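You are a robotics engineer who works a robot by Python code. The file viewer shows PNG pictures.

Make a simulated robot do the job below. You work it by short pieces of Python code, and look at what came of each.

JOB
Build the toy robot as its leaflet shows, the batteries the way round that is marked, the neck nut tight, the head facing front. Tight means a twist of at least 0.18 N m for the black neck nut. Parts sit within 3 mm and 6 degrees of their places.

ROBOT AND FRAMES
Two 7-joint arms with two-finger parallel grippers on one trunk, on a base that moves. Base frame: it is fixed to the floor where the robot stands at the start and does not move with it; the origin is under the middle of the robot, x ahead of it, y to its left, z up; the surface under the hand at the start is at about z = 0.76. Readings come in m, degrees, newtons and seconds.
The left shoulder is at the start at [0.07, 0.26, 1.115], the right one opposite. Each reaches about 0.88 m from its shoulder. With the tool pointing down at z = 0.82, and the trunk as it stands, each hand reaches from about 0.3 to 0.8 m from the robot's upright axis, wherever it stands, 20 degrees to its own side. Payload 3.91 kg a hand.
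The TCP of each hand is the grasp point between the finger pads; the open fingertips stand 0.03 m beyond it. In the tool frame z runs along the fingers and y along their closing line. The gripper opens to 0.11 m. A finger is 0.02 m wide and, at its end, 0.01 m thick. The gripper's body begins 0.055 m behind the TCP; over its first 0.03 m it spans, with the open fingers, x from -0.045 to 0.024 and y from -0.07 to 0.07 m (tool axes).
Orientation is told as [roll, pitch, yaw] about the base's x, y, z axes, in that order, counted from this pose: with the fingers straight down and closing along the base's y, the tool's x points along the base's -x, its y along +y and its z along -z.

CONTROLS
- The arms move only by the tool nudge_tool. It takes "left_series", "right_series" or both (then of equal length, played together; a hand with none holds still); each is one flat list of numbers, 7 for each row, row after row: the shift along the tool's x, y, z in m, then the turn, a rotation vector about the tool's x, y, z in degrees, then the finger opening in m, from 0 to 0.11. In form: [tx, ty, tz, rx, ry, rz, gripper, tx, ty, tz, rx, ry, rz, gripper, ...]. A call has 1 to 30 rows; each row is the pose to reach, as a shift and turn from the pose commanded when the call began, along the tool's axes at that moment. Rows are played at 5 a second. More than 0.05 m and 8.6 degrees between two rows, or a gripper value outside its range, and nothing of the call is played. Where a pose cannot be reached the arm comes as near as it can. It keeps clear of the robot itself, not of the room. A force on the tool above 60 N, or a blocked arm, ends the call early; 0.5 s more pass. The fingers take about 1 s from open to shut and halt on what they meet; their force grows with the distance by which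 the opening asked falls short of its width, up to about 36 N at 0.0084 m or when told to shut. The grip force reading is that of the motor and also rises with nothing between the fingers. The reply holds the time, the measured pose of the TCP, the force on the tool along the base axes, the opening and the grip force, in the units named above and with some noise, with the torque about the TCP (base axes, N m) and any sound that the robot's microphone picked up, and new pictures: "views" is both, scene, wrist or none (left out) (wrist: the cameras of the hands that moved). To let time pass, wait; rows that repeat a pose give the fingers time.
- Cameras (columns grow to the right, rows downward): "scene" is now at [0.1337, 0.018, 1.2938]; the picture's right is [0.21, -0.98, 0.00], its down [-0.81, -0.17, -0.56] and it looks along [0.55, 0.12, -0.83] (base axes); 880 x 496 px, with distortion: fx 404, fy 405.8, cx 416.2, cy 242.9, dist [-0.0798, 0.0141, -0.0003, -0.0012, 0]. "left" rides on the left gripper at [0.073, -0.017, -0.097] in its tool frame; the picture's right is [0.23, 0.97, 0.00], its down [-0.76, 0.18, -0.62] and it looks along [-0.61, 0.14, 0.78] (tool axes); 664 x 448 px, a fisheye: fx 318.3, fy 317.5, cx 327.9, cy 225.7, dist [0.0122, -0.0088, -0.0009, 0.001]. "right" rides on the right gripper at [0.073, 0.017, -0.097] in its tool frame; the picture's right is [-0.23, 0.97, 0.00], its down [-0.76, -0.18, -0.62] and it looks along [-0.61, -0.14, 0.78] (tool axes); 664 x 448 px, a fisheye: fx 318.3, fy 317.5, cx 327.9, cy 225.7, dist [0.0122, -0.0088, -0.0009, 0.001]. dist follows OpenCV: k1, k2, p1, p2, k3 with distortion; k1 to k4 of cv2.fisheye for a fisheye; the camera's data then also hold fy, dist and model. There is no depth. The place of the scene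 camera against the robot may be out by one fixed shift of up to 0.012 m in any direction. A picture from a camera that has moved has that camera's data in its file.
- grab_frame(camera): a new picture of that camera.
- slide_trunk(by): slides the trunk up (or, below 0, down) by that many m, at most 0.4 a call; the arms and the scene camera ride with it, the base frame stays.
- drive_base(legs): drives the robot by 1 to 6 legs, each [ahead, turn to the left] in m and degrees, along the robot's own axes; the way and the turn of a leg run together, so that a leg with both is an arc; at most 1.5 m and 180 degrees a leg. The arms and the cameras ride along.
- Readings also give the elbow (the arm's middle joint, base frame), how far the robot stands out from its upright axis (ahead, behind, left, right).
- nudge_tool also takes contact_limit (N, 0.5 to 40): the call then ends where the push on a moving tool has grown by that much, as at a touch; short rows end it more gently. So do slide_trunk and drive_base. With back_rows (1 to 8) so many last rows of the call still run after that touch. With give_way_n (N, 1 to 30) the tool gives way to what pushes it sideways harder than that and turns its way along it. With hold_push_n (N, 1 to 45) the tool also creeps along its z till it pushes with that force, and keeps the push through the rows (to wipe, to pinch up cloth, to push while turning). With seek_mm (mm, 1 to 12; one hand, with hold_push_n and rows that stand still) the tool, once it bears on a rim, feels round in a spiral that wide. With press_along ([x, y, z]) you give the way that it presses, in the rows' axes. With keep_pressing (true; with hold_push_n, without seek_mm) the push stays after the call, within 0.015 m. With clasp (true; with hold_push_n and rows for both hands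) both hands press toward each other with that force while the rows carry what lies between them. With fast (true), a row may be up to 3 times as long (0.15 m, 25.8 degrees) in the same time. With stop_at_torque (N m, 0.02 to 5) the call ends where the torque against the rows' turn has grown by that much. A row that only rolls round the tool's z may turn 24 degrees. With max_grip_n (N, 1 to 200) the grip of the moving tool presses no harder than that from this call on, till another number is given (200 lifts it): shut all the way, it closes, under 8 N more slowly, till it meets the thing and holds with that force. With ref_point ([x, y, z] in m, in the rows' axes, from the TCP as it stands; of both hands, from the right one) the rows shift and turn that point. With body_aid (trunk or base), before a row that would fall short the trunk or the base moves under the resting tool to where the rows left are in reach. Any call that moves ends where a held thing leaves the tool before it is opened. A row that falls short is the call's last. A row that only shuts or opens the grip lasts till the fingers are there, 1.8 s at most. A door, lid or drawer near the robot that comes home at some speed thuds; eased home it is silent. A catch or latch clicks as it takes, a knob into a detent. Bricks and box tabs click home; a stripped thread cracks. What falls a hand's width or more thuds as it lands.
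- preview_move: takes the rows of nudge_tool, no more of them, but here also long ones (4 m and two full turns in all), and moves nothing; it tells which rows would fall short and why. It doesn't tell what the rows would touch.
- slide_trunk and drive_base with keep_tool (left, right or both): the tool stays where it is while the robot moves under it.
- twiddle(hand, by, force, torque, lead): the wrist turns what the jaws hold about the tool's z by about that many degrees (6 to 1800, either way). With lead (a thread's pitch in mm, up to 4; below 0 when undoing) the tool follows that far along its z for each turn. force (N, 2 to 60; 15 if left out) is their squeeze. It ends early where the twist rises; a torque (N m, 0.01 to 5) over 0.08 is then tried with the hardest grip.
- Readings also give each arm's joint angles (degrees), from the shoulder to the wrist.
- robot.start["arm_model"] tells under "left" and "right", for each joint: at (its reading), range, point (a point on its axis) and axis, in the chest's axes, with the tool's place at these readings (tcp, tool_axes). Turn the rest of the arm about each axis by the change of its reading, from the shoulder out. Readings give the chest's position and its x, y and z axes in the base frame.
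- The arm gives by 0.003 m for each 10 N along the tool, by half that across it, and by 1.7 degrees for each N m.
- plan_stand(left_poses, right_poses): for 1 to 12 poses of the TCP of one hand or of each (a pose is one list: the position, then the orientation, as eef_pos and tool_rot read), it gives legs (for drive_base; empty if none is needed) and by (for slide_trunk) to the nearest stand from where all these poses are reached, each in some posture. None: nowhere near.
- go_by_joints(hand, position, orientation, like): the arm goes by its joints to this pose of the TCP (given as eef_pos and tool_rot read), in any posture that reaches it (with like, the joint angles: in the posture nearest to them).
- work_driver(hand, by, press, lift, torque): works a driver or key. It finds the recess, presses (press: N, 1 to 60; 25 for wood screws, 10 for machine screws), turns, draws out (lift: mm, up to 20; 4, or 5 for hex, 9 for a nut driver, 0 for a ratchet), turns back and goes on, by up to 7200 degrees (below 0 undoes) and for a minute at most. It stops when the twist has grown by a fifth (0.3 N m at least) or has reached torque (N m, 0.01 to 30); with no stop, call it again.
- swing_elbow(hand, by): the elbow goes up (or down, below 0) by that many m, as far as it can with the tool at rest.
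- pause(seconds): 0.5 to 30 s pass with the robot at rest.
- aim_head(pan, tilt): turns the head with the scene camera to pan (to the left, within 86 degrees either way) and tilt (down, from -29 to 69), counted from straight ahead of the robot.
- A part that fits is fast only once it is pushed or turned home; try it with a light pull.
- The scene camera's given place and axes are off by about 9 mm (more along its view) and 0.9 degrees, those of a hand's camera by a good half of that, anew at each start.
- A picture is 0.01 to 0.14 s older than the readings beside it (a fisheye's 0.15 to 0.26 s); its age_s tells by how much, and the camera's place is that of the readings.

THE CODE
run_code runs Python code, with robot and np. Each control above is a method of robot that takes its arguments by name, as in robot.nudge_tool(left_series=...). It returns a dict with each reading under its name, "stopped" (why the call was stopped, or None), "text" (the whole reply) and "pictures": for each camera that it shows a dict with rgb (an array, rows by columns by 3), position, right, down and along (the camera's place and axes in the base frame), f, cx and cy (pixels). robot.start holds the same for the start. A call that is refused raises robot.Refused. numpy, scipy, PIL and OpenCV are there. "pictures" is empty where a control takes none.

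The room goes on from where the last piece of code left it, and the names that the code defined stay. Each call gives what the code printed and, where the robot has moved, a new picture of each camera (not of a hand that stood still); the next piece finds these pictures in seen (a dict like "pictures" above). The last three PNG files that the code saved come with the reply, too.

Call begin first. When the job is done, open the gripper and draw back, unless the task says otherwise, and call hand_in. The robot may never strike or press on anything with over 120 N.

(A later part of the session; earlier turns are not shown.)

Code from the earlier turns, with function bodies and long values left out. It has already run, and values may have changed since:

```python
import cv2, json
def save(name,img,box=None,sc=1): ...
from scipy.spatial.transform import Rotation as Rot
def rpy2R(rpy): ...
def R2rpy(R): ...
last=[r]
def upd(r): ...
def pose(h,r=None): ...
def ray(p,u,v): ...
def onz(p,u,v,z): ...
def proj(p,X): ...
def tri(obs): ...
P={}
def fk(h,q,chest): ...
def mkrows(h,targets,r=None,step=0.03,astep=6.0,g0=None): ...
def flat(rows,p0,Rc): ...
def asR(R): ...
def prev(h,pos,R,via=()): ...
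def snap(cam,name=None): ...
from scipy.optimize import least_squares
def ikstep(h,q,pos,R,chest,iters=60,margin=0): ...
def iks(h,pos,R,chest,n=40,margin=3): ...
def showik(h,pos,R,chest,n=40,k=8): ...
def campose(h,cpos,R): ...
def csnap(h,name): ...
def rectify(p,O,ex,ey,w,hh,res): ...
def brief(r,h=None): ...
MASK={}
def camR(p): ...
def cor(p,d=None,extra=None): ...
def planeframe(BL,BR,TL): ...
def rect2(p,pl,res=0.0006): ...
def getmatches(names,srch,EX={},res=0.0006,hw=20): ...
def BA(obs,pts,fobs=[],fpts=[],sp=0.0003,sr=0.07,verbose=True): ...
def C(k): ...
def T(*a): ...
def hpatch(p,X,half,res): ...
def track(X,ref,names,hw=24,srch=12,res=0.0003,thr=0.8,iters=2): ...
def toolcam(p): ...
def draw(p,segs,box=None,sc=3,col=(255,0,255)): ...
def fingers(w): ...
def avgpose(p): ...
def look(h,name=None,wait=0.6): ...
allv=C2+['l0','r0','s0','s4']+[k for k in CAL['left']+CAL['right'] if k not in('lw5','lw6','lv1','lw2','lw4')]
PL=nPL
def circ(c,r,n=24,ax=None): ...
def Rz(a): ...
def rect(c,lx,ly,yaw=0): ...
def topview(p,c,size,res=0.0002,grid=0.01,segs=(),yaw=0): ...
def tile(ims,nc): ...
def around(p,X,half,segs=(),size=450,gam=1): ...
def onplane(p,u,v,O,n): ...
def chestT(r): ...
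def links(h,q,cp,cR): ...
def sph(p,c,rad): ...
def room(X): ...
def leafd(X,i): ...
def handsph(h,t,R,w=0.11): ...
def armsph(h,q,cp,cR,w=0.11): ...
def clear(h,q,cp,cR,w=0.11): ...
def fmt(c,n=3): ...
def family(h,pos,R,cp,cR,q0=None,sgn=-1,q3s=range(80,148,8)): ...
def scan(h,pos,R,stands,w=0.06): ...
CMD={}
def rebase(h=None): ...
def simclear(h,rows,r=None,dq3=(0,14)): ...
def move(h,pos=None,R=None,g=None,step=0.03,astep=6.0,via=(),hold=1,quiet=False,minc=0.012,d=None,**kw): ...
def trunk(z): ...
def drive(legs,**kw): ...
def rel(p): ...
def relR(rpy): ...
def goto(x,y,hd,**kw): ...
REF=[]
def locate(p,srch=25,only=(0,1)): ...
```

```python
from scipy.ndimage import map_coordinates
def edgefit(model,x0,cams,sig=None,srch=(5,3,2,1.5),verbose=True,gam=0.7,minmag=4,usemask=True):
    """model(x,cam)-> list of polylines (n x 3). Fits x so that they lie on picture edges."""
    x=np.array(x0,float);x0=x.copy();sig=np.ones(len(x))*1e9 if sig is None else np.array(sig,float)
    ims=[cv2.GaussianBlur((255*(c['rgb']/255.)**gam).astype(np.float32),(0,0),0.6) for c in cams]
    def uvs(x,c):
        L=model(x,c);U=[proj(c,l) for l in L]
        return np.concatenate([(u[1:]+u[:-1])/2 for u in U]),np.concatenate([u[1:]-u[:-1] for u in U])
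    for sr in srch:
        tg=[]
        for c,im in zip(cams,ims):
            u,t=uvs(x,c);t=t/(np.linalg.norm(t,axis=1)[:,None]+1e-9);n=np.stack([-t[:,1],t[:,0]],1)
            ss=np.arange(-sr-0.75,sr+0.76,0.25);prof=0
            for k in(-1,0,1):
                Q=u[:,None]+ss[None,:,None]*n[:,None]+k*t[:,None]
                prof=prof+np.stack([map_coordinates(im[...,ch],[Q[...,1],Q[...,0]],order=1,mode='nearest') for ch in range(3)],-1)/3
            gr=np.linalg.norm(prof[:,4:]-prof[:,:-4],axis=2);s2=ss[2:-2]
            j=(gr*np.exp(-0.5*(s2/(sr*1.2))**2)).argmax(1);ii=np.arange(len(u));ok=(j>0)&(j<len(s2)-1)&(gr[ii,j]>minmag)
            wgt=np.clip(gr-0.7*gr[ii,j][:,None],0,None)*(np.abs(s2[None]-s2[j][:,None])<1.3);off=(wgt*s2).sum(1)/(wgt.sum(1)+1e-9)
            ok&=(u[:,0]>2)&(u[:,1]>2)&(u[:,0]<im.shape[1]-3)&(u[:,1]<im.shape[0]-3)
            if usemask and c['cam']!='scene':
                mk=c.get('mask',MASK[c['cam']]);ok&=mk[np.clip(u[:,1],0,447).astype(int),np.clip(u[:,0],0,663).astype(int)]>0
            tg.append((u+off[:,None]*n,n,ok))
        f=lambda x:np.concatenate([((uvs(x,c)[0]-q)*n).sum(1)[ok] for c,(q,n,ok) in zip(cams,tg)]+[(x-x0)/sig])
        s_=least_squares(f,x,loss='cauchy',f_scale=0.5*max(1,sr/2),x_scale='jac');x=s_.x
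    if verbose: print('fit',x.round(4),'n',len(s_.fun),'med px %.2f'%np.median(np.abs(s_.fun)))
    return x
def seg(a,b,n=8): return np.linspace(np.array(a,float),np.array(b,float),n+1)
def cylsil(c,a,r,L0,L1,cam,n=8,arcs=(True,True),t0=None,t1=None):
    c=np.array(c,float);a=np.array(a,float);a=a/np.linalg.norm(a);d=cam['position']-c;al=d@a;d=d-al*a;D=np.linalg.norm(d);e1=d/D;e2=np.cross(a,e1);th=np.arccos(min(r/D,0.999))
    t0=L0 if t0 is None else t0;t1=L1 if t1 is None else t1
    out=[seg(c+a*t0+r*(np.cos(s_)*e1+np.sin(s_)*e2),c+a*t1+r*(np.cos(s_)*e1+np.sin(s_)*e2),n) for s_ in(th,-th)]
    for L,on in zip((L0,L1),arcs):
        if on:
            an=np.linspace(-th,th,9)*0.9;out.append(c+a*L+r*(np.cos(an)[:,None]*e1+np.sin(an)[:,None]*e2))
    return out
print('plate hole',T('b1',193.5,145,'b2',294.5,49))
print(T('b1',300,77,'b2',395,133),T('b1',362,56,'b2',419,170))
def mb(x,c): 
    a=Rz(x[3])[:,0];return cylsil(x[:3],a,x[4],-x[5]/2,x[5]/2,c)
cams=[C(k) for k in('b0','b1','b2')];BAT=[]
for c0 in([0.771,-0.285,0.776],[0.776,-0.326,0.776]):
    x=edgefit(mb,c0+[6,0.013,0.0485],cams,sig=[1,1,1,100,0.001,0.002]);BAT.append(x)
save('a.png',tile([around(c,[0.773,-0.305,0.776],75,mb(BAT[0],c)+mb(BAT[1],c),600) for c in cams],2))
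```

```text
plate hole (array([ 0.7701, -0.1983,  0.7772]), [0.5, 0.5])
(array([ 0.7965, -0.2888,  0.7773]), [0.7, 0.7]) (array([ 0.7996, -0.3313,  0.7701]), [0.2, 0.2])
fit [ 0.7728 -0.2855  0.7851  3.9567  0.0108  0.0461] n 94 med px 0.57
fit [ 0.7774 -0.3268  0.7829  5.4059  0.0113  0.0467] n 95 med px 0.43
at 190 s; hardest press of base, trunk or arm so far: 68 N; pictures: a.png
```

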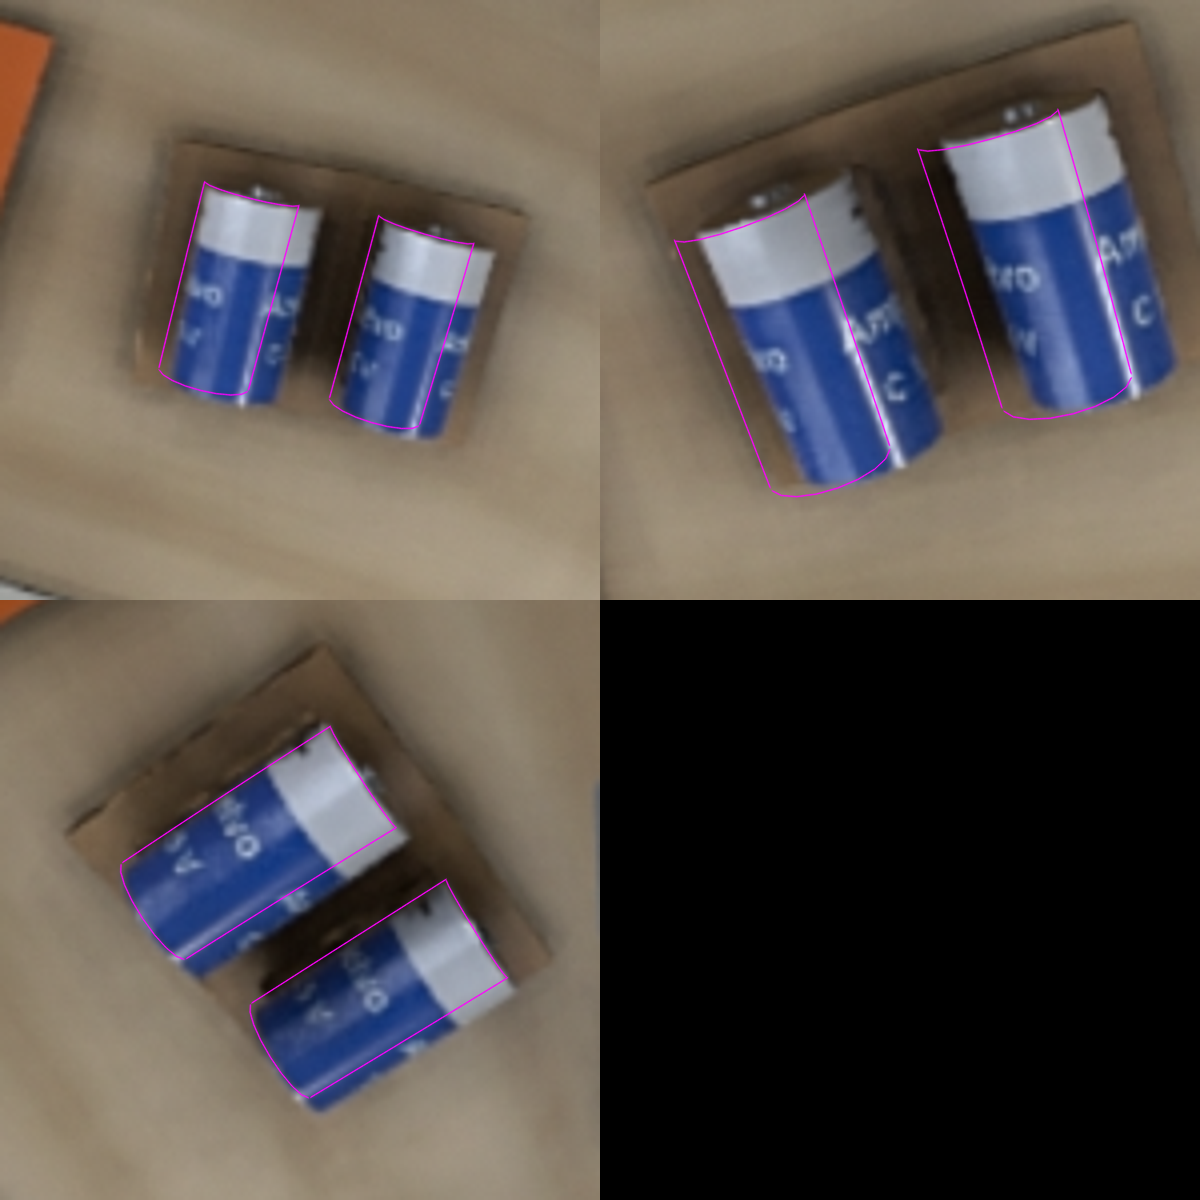

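```python
def feat(c,fn):
    q=dict(c);a=c['rgb'].astype(np.float32);f=np.clip(fn(a[...,0],a[...,1],a[...,2]),0,255);q['rgb']=np.repeat(f[...,None],3,2).astype(np.uint8);return q
bl=lambda r,g,b:np.clip(128+500*(b-r)/(b+r+20),60,150)
BAT=[]
for c0 in([0.773,-0.290,0.776],[0.777,-0.332,0.776]):
    x=edgefit(mb,c0+[6,0.0131,0.0485],[feat(c,bl) for c in cams],sig=[1,1,1,100,0.0001,0.0005],srch=(7,4,2,1.5),gam=1);BAT.append(x)
save('a.png',tile([around(c,[0.773,-0.305,0.776],75,mb(BAT[0],c)+mb(BAT[1],c),600,gam=0.6) for c in cams]+[around(cams[2],[0.773,-0.305,0.776],75,[],600,gam=0.45)],2))
```

```text
fit [ 0.772  -0.2913  0.7775  6.697   0.0138  0.0487] n 101 med px 0.32
fit [ 0.7769 -0.333   0.7776  6.7407  0.0137  0.0488] n 102 med px 0.41
at 190 s; hardest press of base, trunk or arm so far: 68 N; pictures: a.png
```

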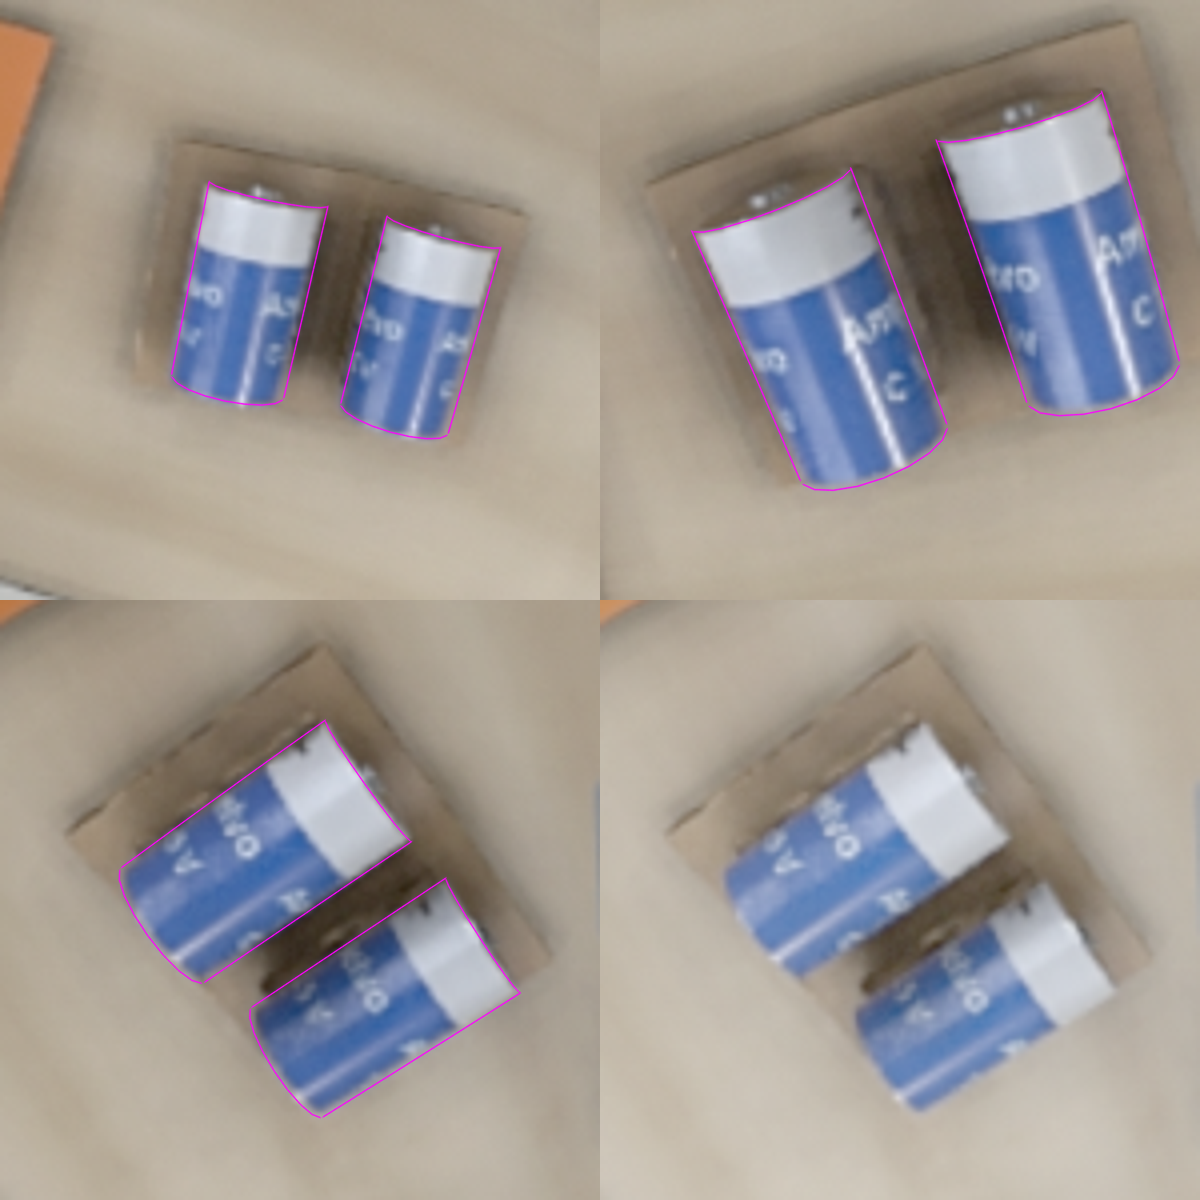

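```python
b=BAT[0];a=Rz(b[3])[:,0];gp=b[:3]-0.014*a
Rg=rpy2R([0,0,b[3]-180])
move('right',[gp[0],gp[1],0.87],Rg,g=0.030,astep=8)
move('right',[gp[0],gp[1],0.83],Rg,hold=3)
c=cor(look('right','b3'))
def tool(p,X): return p['pt']+np.array(X,float)@p['Rt'].T
x=edgefit(mb,BAT[0],[feat(c,bl)],sig=[1,1,0.0001,100,0.0001,0.0001],gam=1,usemask=False,srch=(3,2,1.5))
print(c['pt'],CMD['right'][0])
save('a.png',around(c,b[:3],110,mb(BAT[0],c)+mb(BAT[1],c)+[tool(c,f) for f in fingers(0.032)],900,gam=0.7))
```

```text
right t 191.6 pos [0.7573, -0.2938, 0.8704] rot [-0.2, 0.1, -173.4] F [0.9, -0.2, -0.5] M [0.05, -0.03, -0.02] w 0.0301 gf 0.0 q [97, 21, -119, 95, -63, 4, -26] elb [0.65, -0.48, 1.24] out 0.427
right t 192.7 pos [0.7572, -0.2924, 0.8307] rot [-0.1, 0.1, -173.3] F [-0.2, 0.1, -0.4] M [-0.01, -0.02, -0.01] w 0.0301 gf 0.1 q [93, 20, -121, 92, -59, 2, -28] elb [0.65, -0.47, 1.21] out 0.426
fit [ 0.7723 -0.2908  0.7775  6.7064  0.0135  0.0486] n 38 med px 0.19
[ 0.7577 -0.2927  0.8312] [ 0.7578 -0.2927  0.8302]
at 193 s; hardest press of base, trunk or arm so far: 68 N; pictures: scene, right, a.png
```

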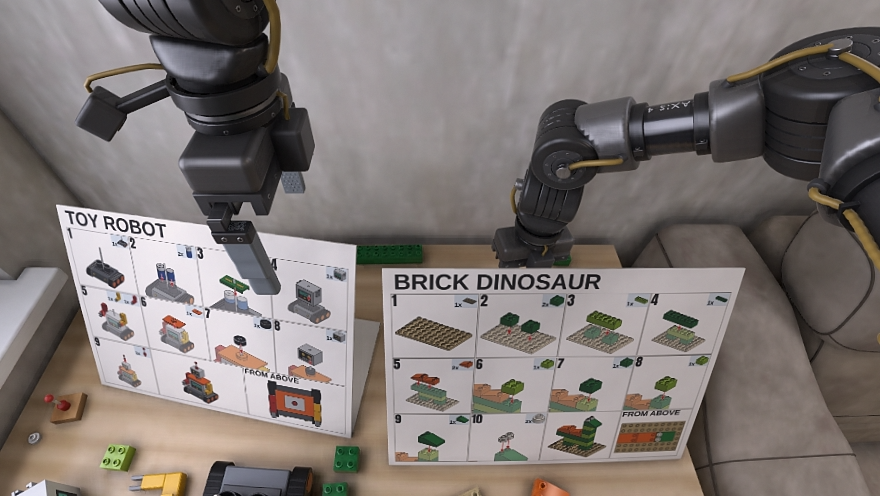

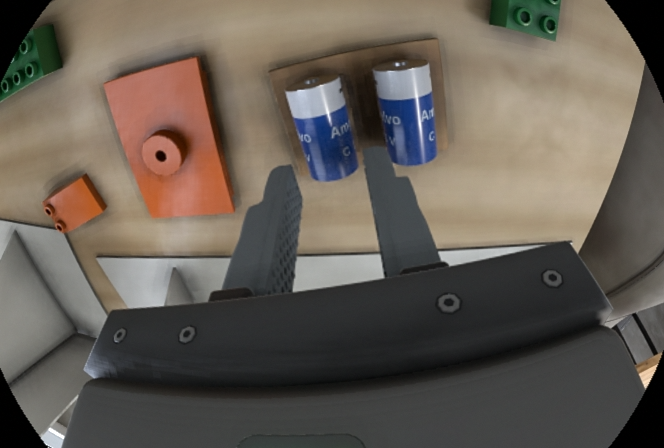

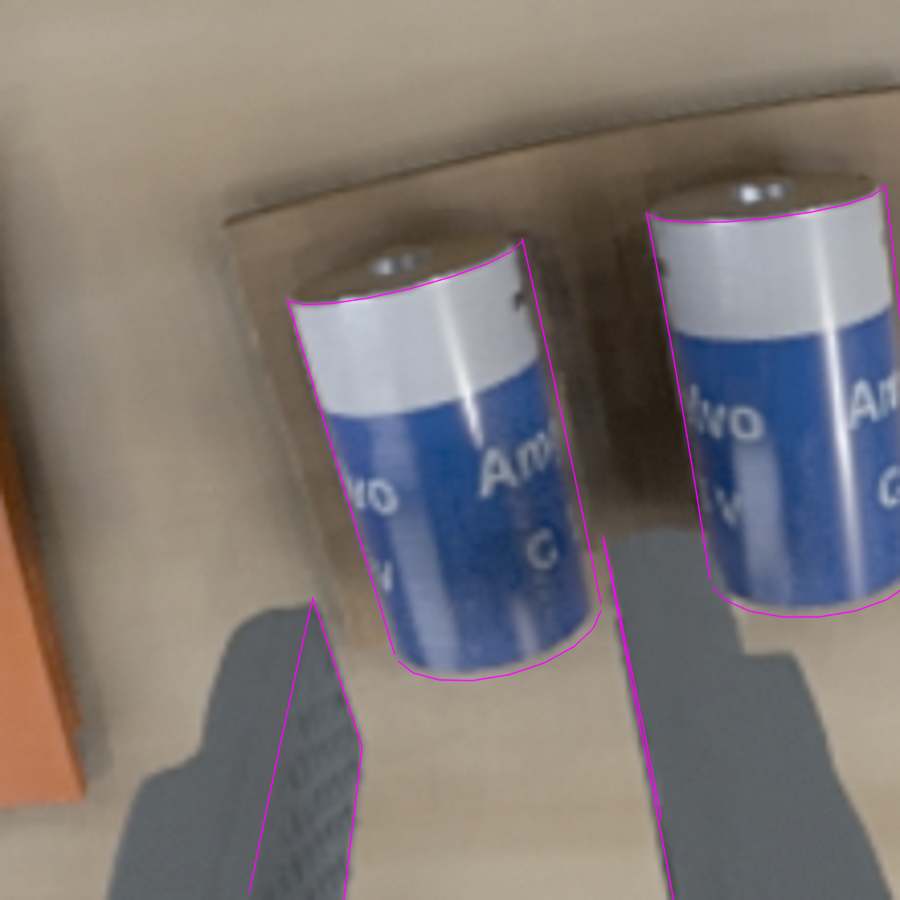

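```python
r=move('right',[gp[0],gp[1],0.8015],Rg,step=0.005,contact_limit=4)
if not r['stopped']:
    move('right',g=0.0,hold=4,max_grip_n=30)
    move('right',d=[0,0,0.04],step=0.01)
    c=cor(look('right','b4'));save('a.png',c['rgb'],(180,20,500,300),3)
```

```text
right t 194.9 pos [0.759, -0.2933, 0.8023] rot [-0.1, 0.0, -173.3] F [0.0, 0.1, -0.2] M [0.02, -0.01, -0.03] w 0.0301 gf 0.1 q [89, 19, -122, 88, -58, 0, -30] elb [0.65, -0.46, 1.19] out 0.426
right t 196.5 pos [0.7595, -0.2927, 0.8023] rot [-0.1, 0.0, -173.3] F [-0.6, 0.6, 0.8] M [-0.02, 0.01, -0.02] w 0.025 gf 28.2 q [89, 19, -122, 88, -58, 0, -30] elb [0.65, -0.46, 1.19] out 0.427
right t 197.7 pos [0.7593, -0.2918, 0.8427] rot [-0.2, 0.0, -173.3] F [-0.3, -0.7, -1.0] M [0.0, 0.0, 0.0] w 0.025 gf 28.3 q [94, 20, -120, 92, -61, 2, -28] elb [0.65, -0.47, 1.22] out 0.427
at 198 s; hardest press of base, trunk or arm so far: 68 N; pictures: scene, right, a.png
```

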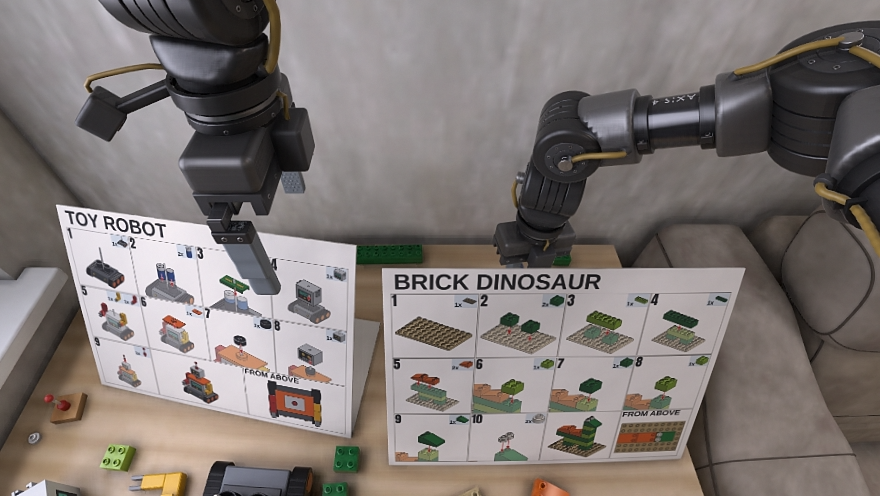

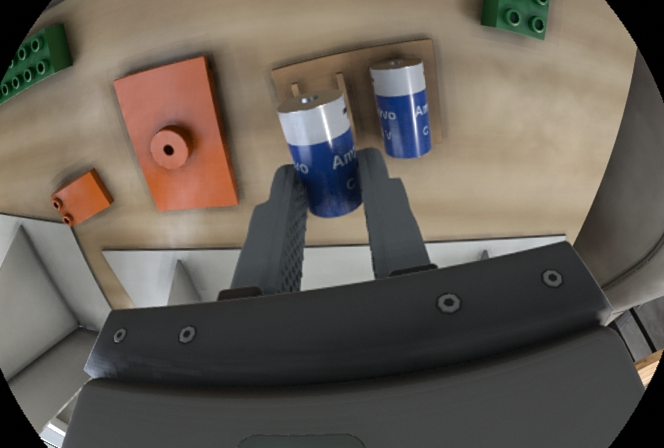

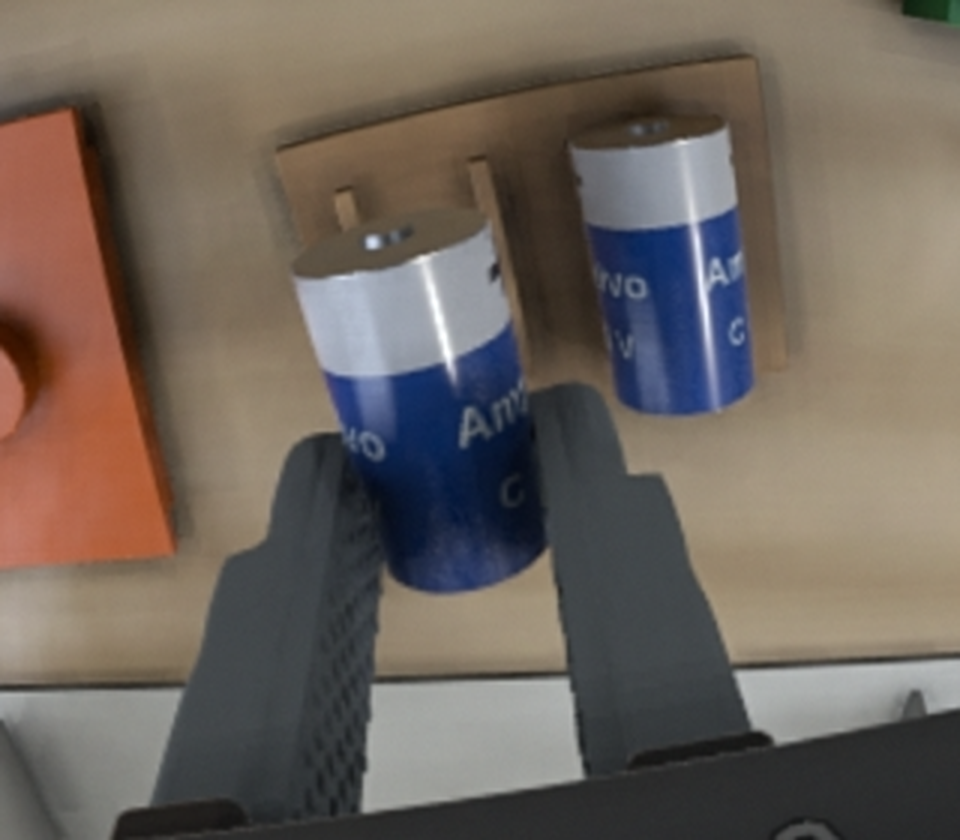

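```python
move('right',[0.76,-0.29,1.12])
move('right',rel([0.42,-0.18,-0.08]))
drive([[-0.26,0]])
tc=toolcam(P['b4'])
def mbt(x,c):
    a=Rot.from_euler('yz',[x[3],x[4]],degrees=True).as_matrix()[:,0];return cylsil(x[:3],a,0.0133,-0.0242,0.0242,c,t0=-0.002)
xb=edgefit(mbt,[0.014,0,0.0245,0,0],[feat(tc,bl)],sig=[1,0.0003,0.0005,0.5,0.5],gam=1,usemask=False)
cp,cR=chestT(last[0])
def tiltR(yaw,tilt):
    """yawed tool, then leant about the robot's x axis (tilt>0: fingers point to the left)"""
    return chestT(last[0])[1]@Rot.from_euler('x',tilt,degrees=True).as_matrix()@rpy2R([0,0,yaw])
for H in([0.42,0,-0.15],[0.42,0.0,-0.08],[0.45,-0.03,-0.15]):
  for tr in(45,60):
    Rr=tiltR(-90,tr);Rl=tiltR(-90,tr-90);Bc=rel(H)
    pr=Bc-Rr@xb[:3];pl=Bc-Rl[:,2]*0.032
    print(H,tr)
    for h,p_,R_ in(('right',pr,Rr),('left',pl,Rl)):
        for q in family(h,p_,R_,cp,cR,q3s=(110,125)): print('   ',h,q.round(0),fmt(clear(h,q,cp,cR),2))
```

```text
right t 201.0 pos [0.7582, -0.289, 1.1202] rot [-0.2, 0.0, -173.3] F [0.2, -0.1, -0.1] M [0.01, -0.02, 0.02] w 0.025 gf 28.3 q [128, 20, -118, 97, -72, 33, -26] elb [0.58, -0.46, 1.42] out 0.426
right t 202.5 pos [0.6478, -0.2862, 1.1301] rot [-0.1, 0.0, -173.3] F [0.1, 0.5, -1.0] M [0.01, 0.01, -0.01] w 0.025 gf 28.3 q [132, 28, -109, 124, -70, 32, -4] elb [0.55, -0.51, 1.44] out 0.427
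[-0.0234, -0.0641, -2.9] [-0.0273, -0.0648, 1.2088] None ['head pan, tilt: [-0.1, 50.0]', 'hardest press of base, trunk or arm so far: 68 N', 'stops so far: 1']
fit [ 0.0136  0.0001  0.0246 -0.006   0.0568] n 36 med px 0.15
[0.42, 0, -0.15] 45
    right [ 111.   33. -110.  128.  -28.    4.  -81.] dinoleaf/hand 162 toyleaf/hand 211
    right [ 120.   28. -125.  128.  -14.    4.  -81.] dinoleaf/hand 162 toyleaf/hand 211
    left [ 113.   32. -110.  127.  -27.    5.  101.] left/elbow 151 dinoleaf/hand 170
    left [ 123.   28. -125.  127.  -13.    6.  102.] dinoleaf/hand 170 left/elbow 173
[0.42, 0, -0.15] 60
    right [ 101.   40. -110.  128.  -15.    2.  -93.] dinoleaf/hand 161 toyleaf/hand 209
    right [ 110.   36. -125.  128.   -2.    2.  -92.] dinoleaf/hand 161 toyleaf/hand 209
    left [ 121.   22. -110.  124.  -38.   12.  109.] dinoleaf/hand 171 left/elbow 212
    left [ 131.   17. -125.  124.  -22.   13.  111.] dinoleaf/hand 171 toyleaf/hand 212
[0.42, 0.0, -0.08] 45
    right [ 122.   33. -110.  127.  -26.   13.  -74.] dinoleaf/hand 197 toyleaf/hand 241
    right [ 131.   29. -125.  127.  -12.   13.  -73.] dinoleaf/hand 197 toyleaf/hand 241
    left [ 124.   32. -110.  126.  -26.   14.  108.] left/elbow 150 dinoleaf/hand 204
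    left [ 133.   28. -125.  126.  -12.   15.  109.] left/elbow 172 dinoleaf/hand 204
[0.42, 0.0, -0.08] 60
    right [ 112.   40. -110.  129.  -15.    7.  -83.] dinoleaf/hand 195 toyleaf/hand 239
    right [ 121.   36. -125.  129.   -2.    7.  -82.] dinoleaf/hand 195 toyleaf/hand 239
    left [ 131.   23. -110.  121.  -35.   23.  112.] dinoleaf/hand 205 left/elbow 209
    left [ 140.   18. -125.  121.  -19.   24.  115.] dinoleaf/hand 205 left/elbow 234
[0.45, -0.03, -0.15] 45
    right [ 110.   37. -110.  123.  -29.   11.  -87.] dinoleaf/hand 136 toyleaf/hand 201
    right [ 119.   33. -125.  123.  -16.   11.  -86.] dinoleaf/hand 136 toyleaf/hand 201
    left [ 112.   27. -110.  120.  -26.    8.  100.] dinoleaf/hand 143 left/elbow 182
    left [ 121.   22. -125.  120.  -12.    9.  102.] dinoleaf/hand 143 toyleaf/hand 196
[0.45, -0.03, -0.15] 60
    right [ 101.   44. -110.  123.  -16.   10.  -96.] dinoleaf/hand 134 toyleaf/hand 198
    right [ 110.   40. -125.  123.   -4.   10.  -95.] dinoleaf/hand 134 toyleaf/hand 198
    left [ 119.   17. -110.  115.  -37.   15.  106.] dinoleaf/hand 144 toyleaf/hand 198
    left [ 129.   13. -125.  115.  -21.   16.  110.] dinoleaf/hand 144 toyleaf/hand 198
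at 205 s; hardest press of base, trunk or arm so far: 68 N; pictures: scene, right, left
```

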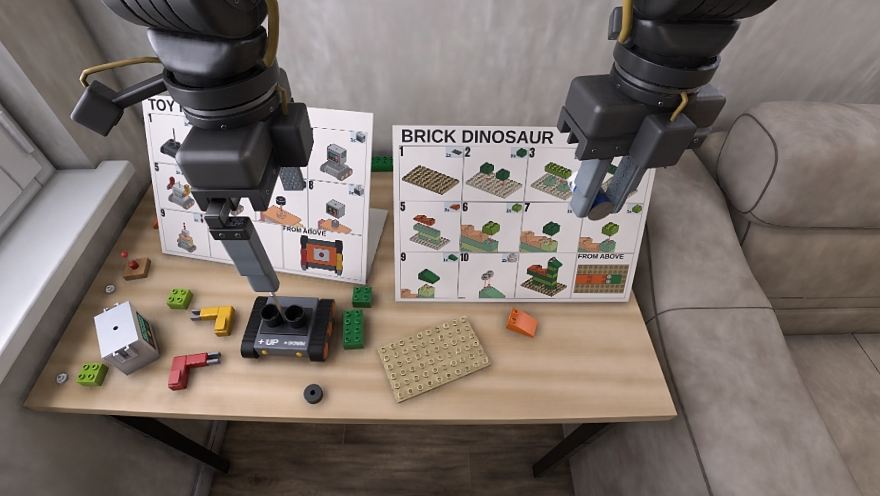

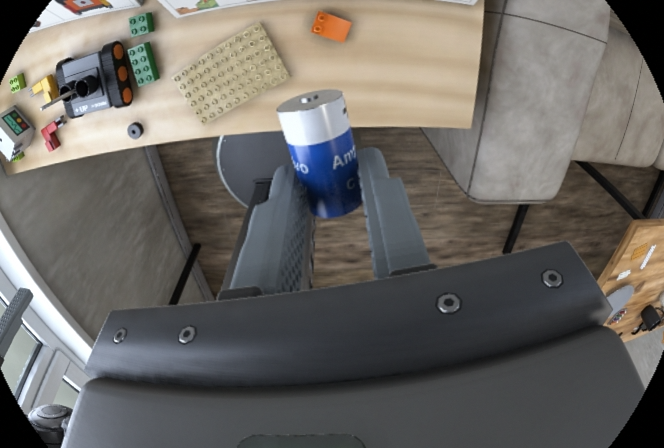

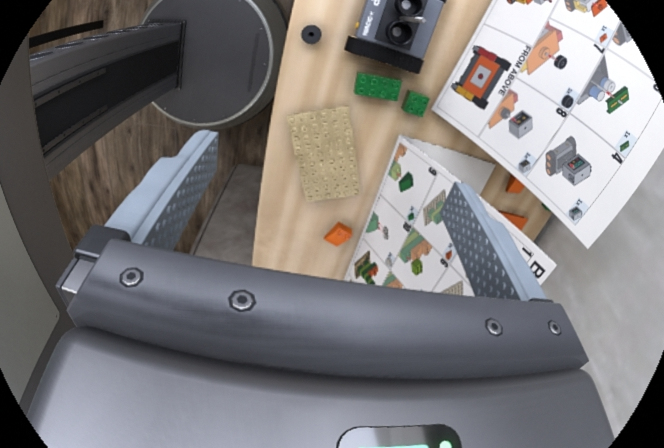

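```python
def interclear():
    r=last[0];cp,cR=chestT(r)
    A,ra,na=armsph('left',r['left_joint angles'],cp,cR,r['left_grip_width']);B,rb,nb=armsph('right',r['right_joint angles'],cp,cR,r['right_grip_width'])
    d=np.linalg.norm(A[:,None]-B[None],axis=2)-ra[:,None]-rb[None];i,j=np.unravel_index(d.argmin(),d.shape);print('hands apart %.0f mm'%(d.min()*1000),na[i],nb[j])
Rr=tiltR(-90,45);Rl=tiltR(-90,-45);Bc=rel([0.45,-0.04,-0.21])
move('right',Bc-Rr@xb[:3],Rr,astep=7)
move('left',Bc-Rl[:,2]*(0.032+0.075),Rl,g=0.04,astep=7)
interclear()
cl=cor(look('left','h0'));cr=cor(look('right','h1'));cs=cor(look('scene','h2'))
def batw(cr,xb): return tool(cr,xb[:3]),cr['Rt']@Rot.from_euler('yz',xb[3:5],degrees=True).as_matrix()[:,0]
bc,ba=batw(cr,xb)
save('a.png',tile([around(c,bc,hh,cylsil(bc,ba,0.0131,-0.0242,0.0242,c)+[tool(cl,f) for f in fingers(0.042)],600) for c,hh in((cl,80),(cr,140),(cs,70))],2))
```

```text
right t 208.5 pos [0.421, -0.1564, 1.0075] rot [0.0, 45.4, -93.1] F [-0.3, -0.1, -1.5] M [-0.04, 0.03, -0.04] w 0.025 gf 28.5 q [98, 39, -105, 122, -33, 6, -95] elb [0.33, -0.56, 1.24] out 0.427
left t 210.4 pos [0.4252, -0.0553, 1.0748] rot [0.4, -45.1, -93.2] F [0.1, -0.1, -0.7] M [0.02, -0.01, -0.02] w 0.04 gf 0.2 q [104, 35, -100, 122, -37, 8, 94] elb [0.39, 0.37, 1.29] out 0.52
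hands apart 73 mm hand hand
at 212 s; hardest press of base, trunk or arm so far: 68 N; pictures: scene, right, left, a.png
```

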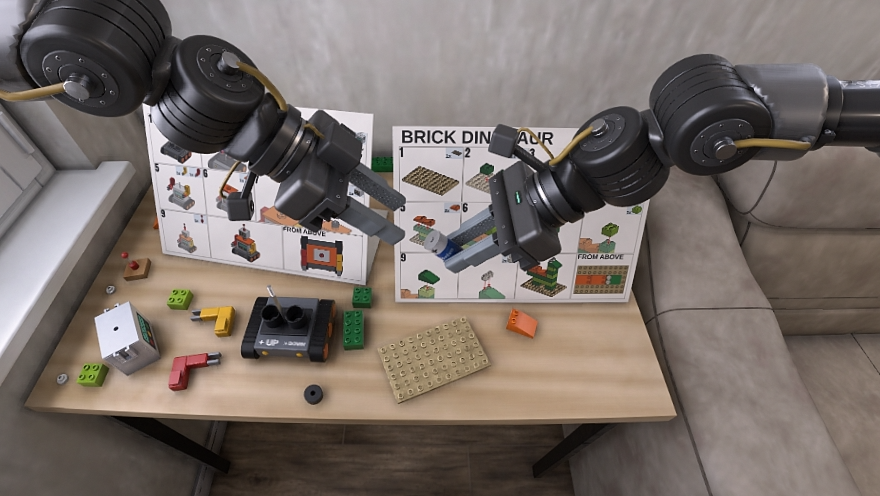

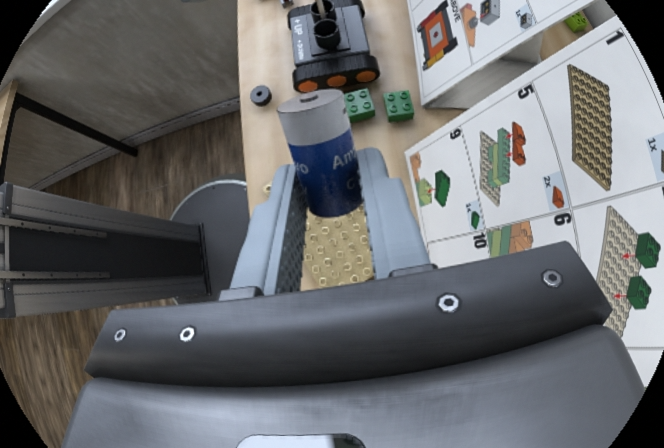

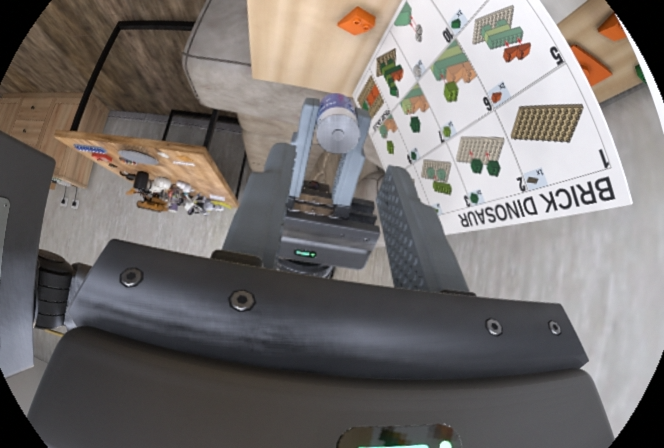

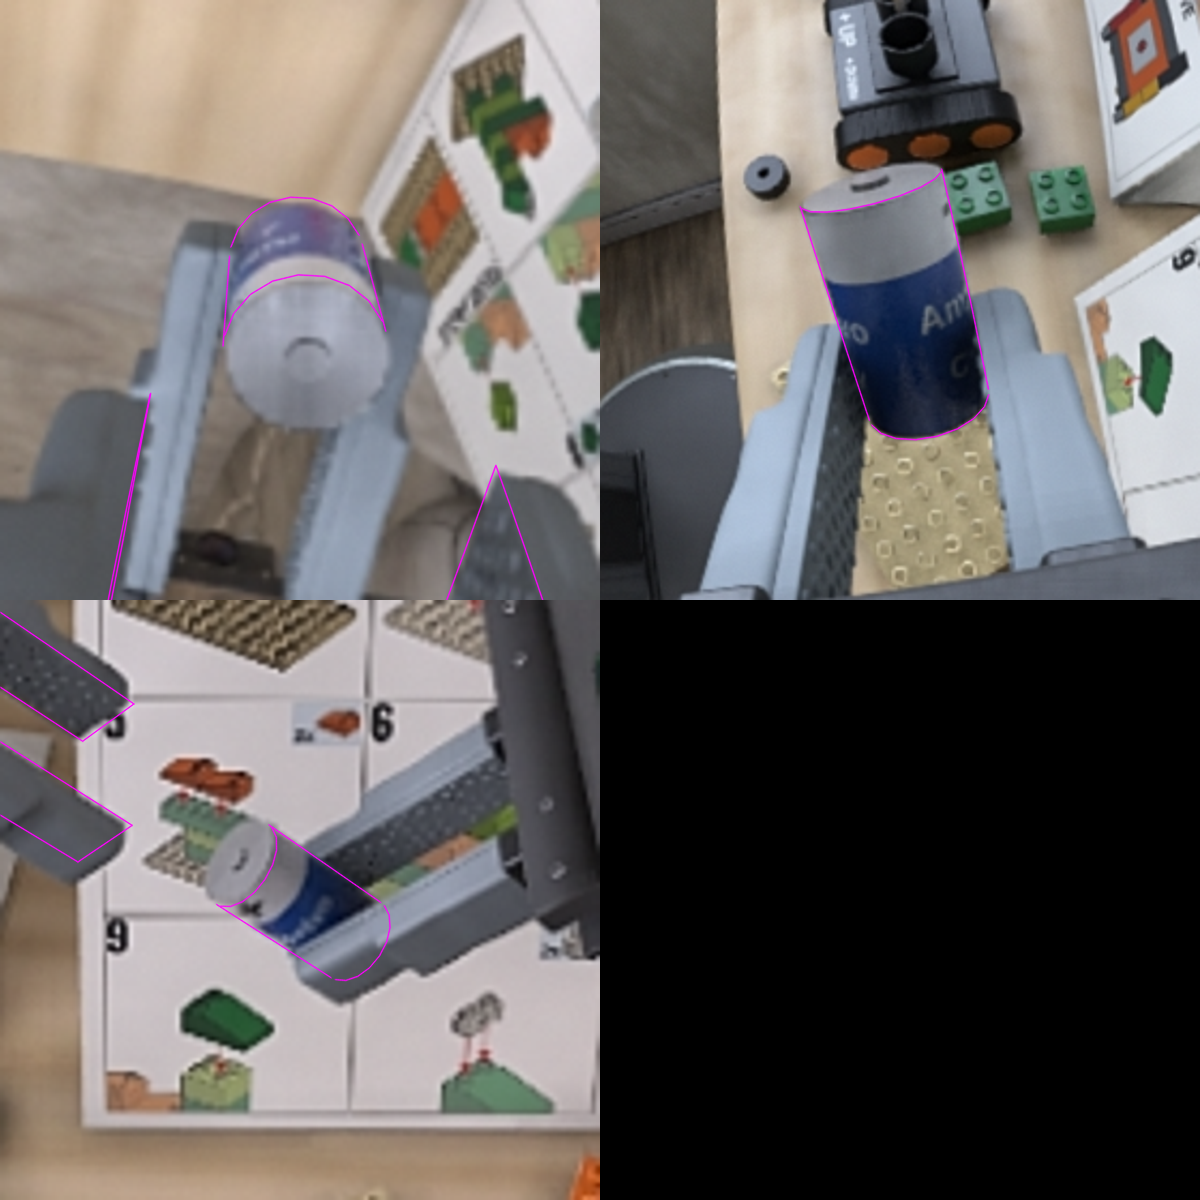

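```python
Rl2=np.stack([cr['Rt'][:,2],cr['Rt'][:,1],-cr['Rt'][:,0]],1);print(Rot.from_matrix(Rl2@Rl.T).as_rotvec(degrees=True),np.linalg.det(Rl2))
move('left',bc-Rl2[:,2]*0.065,Rl2,step=0.015)
r=move('left',bc-Rl2[:,2]*0.033,Rl2,step=0.005,contact_limit=4)
cl=cor(look('left','h0'));cr=cor(look('right','h1'));cs=cor(look('scene','h2'))
bc,ba=batw(cr,xb);print('cell in left frame',(bc-cl['pt'])@cl['Rt'],ba@cl['Rt'])
save('a.png',tile([around(c,bc,hh,cylsil(bc,ba,0.0131,-0.0242,0.0242,c)+[tool(cl,f) for f in fingers(0.042)],600) for c,hh in((cl,90),(cr,140),(cs,60))],2))
```

```text
[ 0.2741  0.0143 -0.2483] 1.0000000000000002
left t 213.3 pos [0.4245, -0.0837, 1.0481] rot [0.2, -44.5, -93.2] F [0.5, -1.2, 0.4] M [0.0, 0.01, 0.0] w 0.04 gf 0.0 q [102, 30, -102, 120, -35, 4, 94] elb [0.4, 0.34, 1.27] out 0.49
left t 215.1 pos [0.4233, -0.1065, 1.023] rot [0.1, -44.5, -93.2] F [0.7, 0.2, -0.5] M [-0.01, 0.01, -0.01] w 0.04 gf 0.1 q [99, 26, -102, 118, -34, 1, 93] elb [0.41, 0.31, 1.25] out 0.467
cell in left frame [-0.      0.0004  0.0334] [ 0.0052  0.005  -1.    ]
at 217 s; hardest press of base, trunk or arm so far: 68 N; pictures: scene, left, a.png
```

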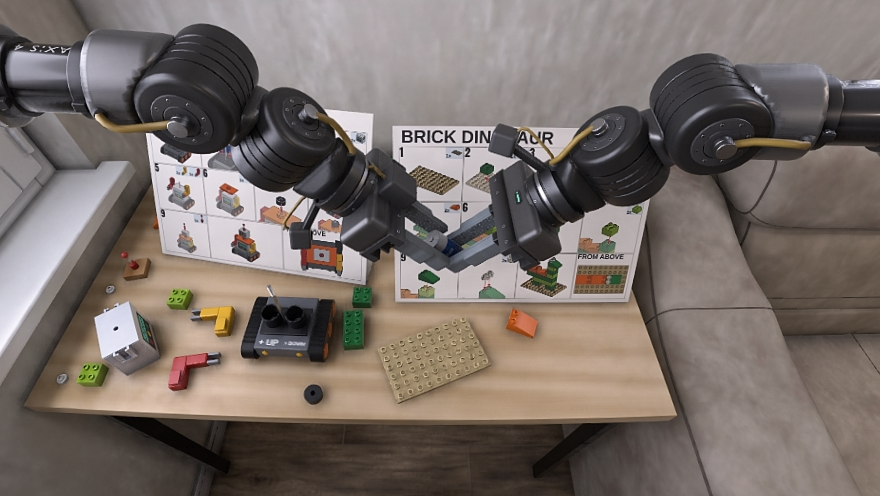

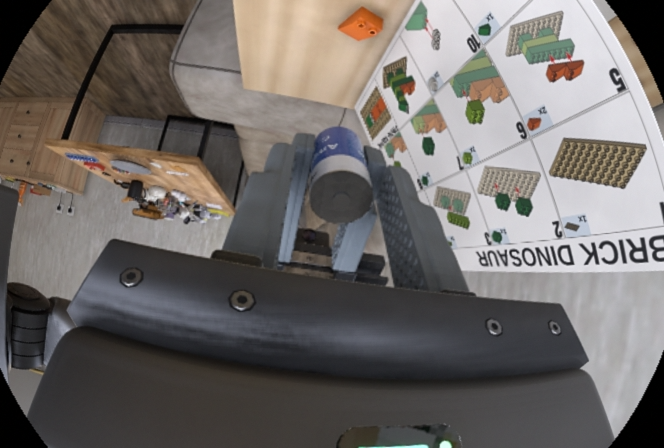

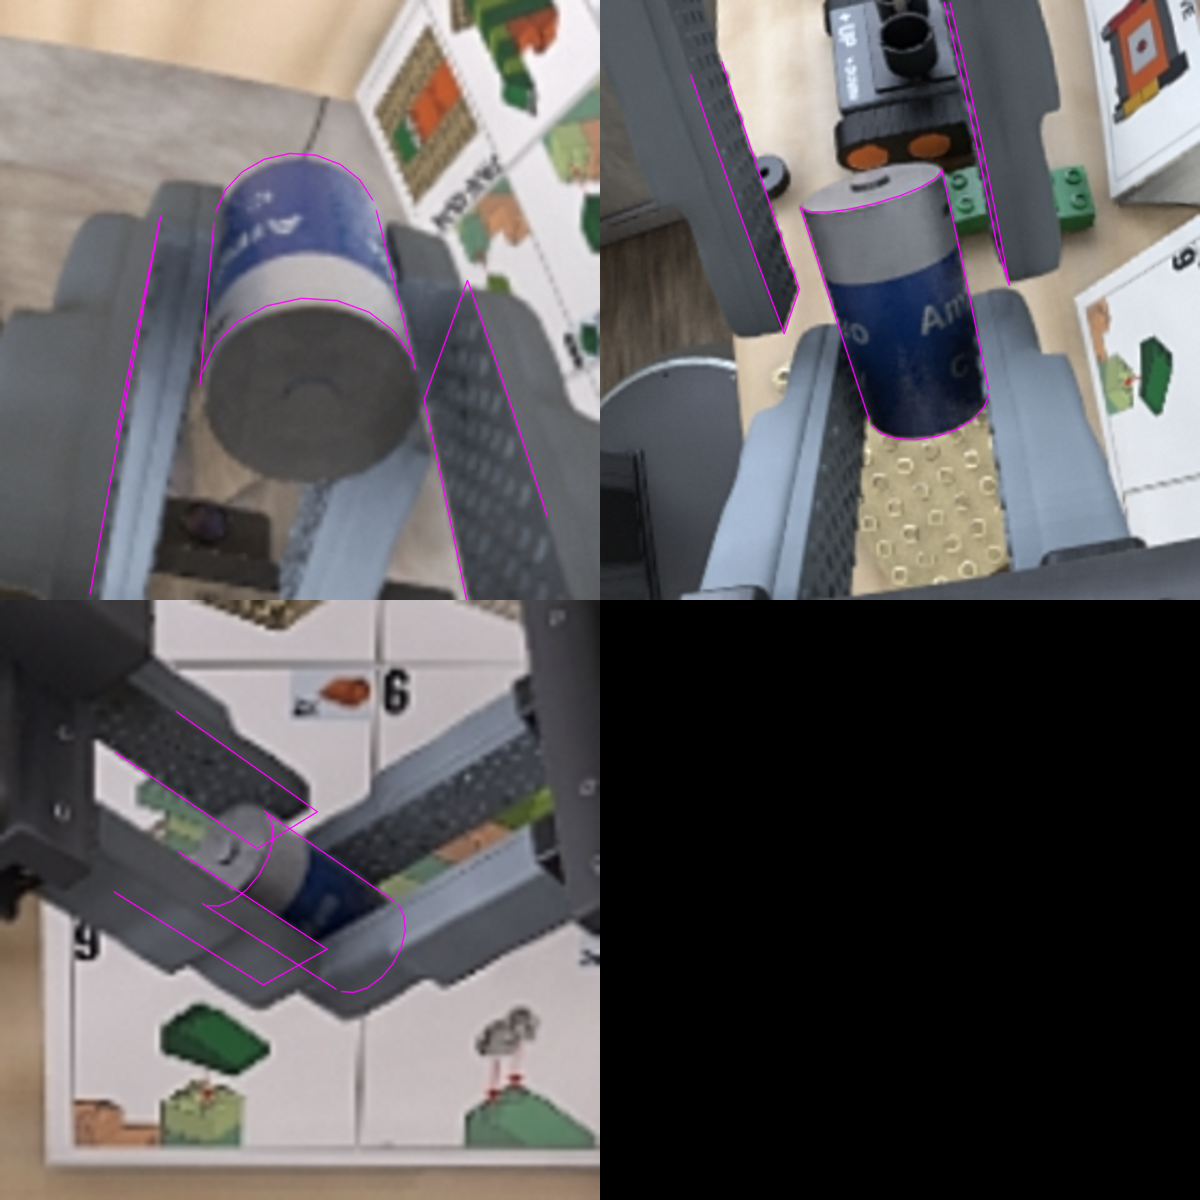

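```python
move('left',g=0.0,hold=4,max_grip_n=30)
r=move('right',g=0.045,hold=4)
move('right',d=-0.04*CMD['right'][1][:,2],step=0.01)
cl=cor(look('left','h3'));cr=cor(look('right','h4'));cs=cor(look('scene','h5'))
def intool(c,cl):
    """camera c expressed in the tool frame of view cl"""
    q=dict(c);q['position']=(c['position']-cl['pt'])@cl['Rt']
    for k in('right','down','along'): q[k]=c[k]@cl['Rt']
    return q
def mbz(x,c):
    a=np.array([np.radians(x[3]),np.radians(x[4]),1]);a/=np.linalg.norm(a)
    if c['cam']=='left': return cylsil(x[:3],a,0.0131,-0.0242,0.0242,c,t0=-0.02,arcs=(False,True))+[circ(x[:3]-a*0.0242,0.0131,24,a)]
    return cylsil(x[:3],a,0.0131,-0.0242,0.0242,c,t0=0.0,arcs=(False,False))+cylsil(x[:3],a,0.0131,-0.0242,0.0242,c)[2:]
cams=[intool(cl,cl),intool(cr,cl)]
xl=edgefit(mbz,[0,0,0.0334,0,0],cams,sig=[1,1,1,1,0.3],usemask=False,srch=(3,2,1.5))
save('a.png',tile([around(c,xl[:3],hh,mbz(xl,c)+fingers(0.026),600) for c,hh in zip(cams,(70,90))],2))
```

```text
left t 218.7 pos [0.4235, -0.1062, 1.023] rot [0.2, -44.6, -93.1] F [2.1, 0.4, 0.0] M [-0.04, -0.01, 0.0] w 0.0247 gf 28.3 q [99, 26, -102, 118, -34, 1, 93] elb [0.41, 0.31, 1.25] out 0.467
right t 220.3 pos [0.4211, -0.1566, 1.0071] rot [0.0, 45.2, -93.3] F [0.7, -0.7, 0.2] M [0.02, 0.02, 0.0] w 0.0447 gf 0.1 q [98, 39, -106, 122, -33, 5, -96] elb [0.33, -0.56, 1.25] out 0.467
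right t 221.5 pos [0.4186, -0.1837, 1.0366] rot [0.0, 45.2, -93.3] F [-0.2, 0.3, -0.5] M [0.01, -0.01, 0.01] w 0.0447 gf 0.1 q [102, 44, -104, 124, -35, 10, -95] elb [0.31, -0.59, 1.26] out 0.467
fit [-0.0003 -0.0006  0.0329  0.3094 -1.3725] n 73 med px 0.39
at 223 s; hardest press of base, trunk or arm so far: 68 N; pictures: scene, right, left, a.png
```

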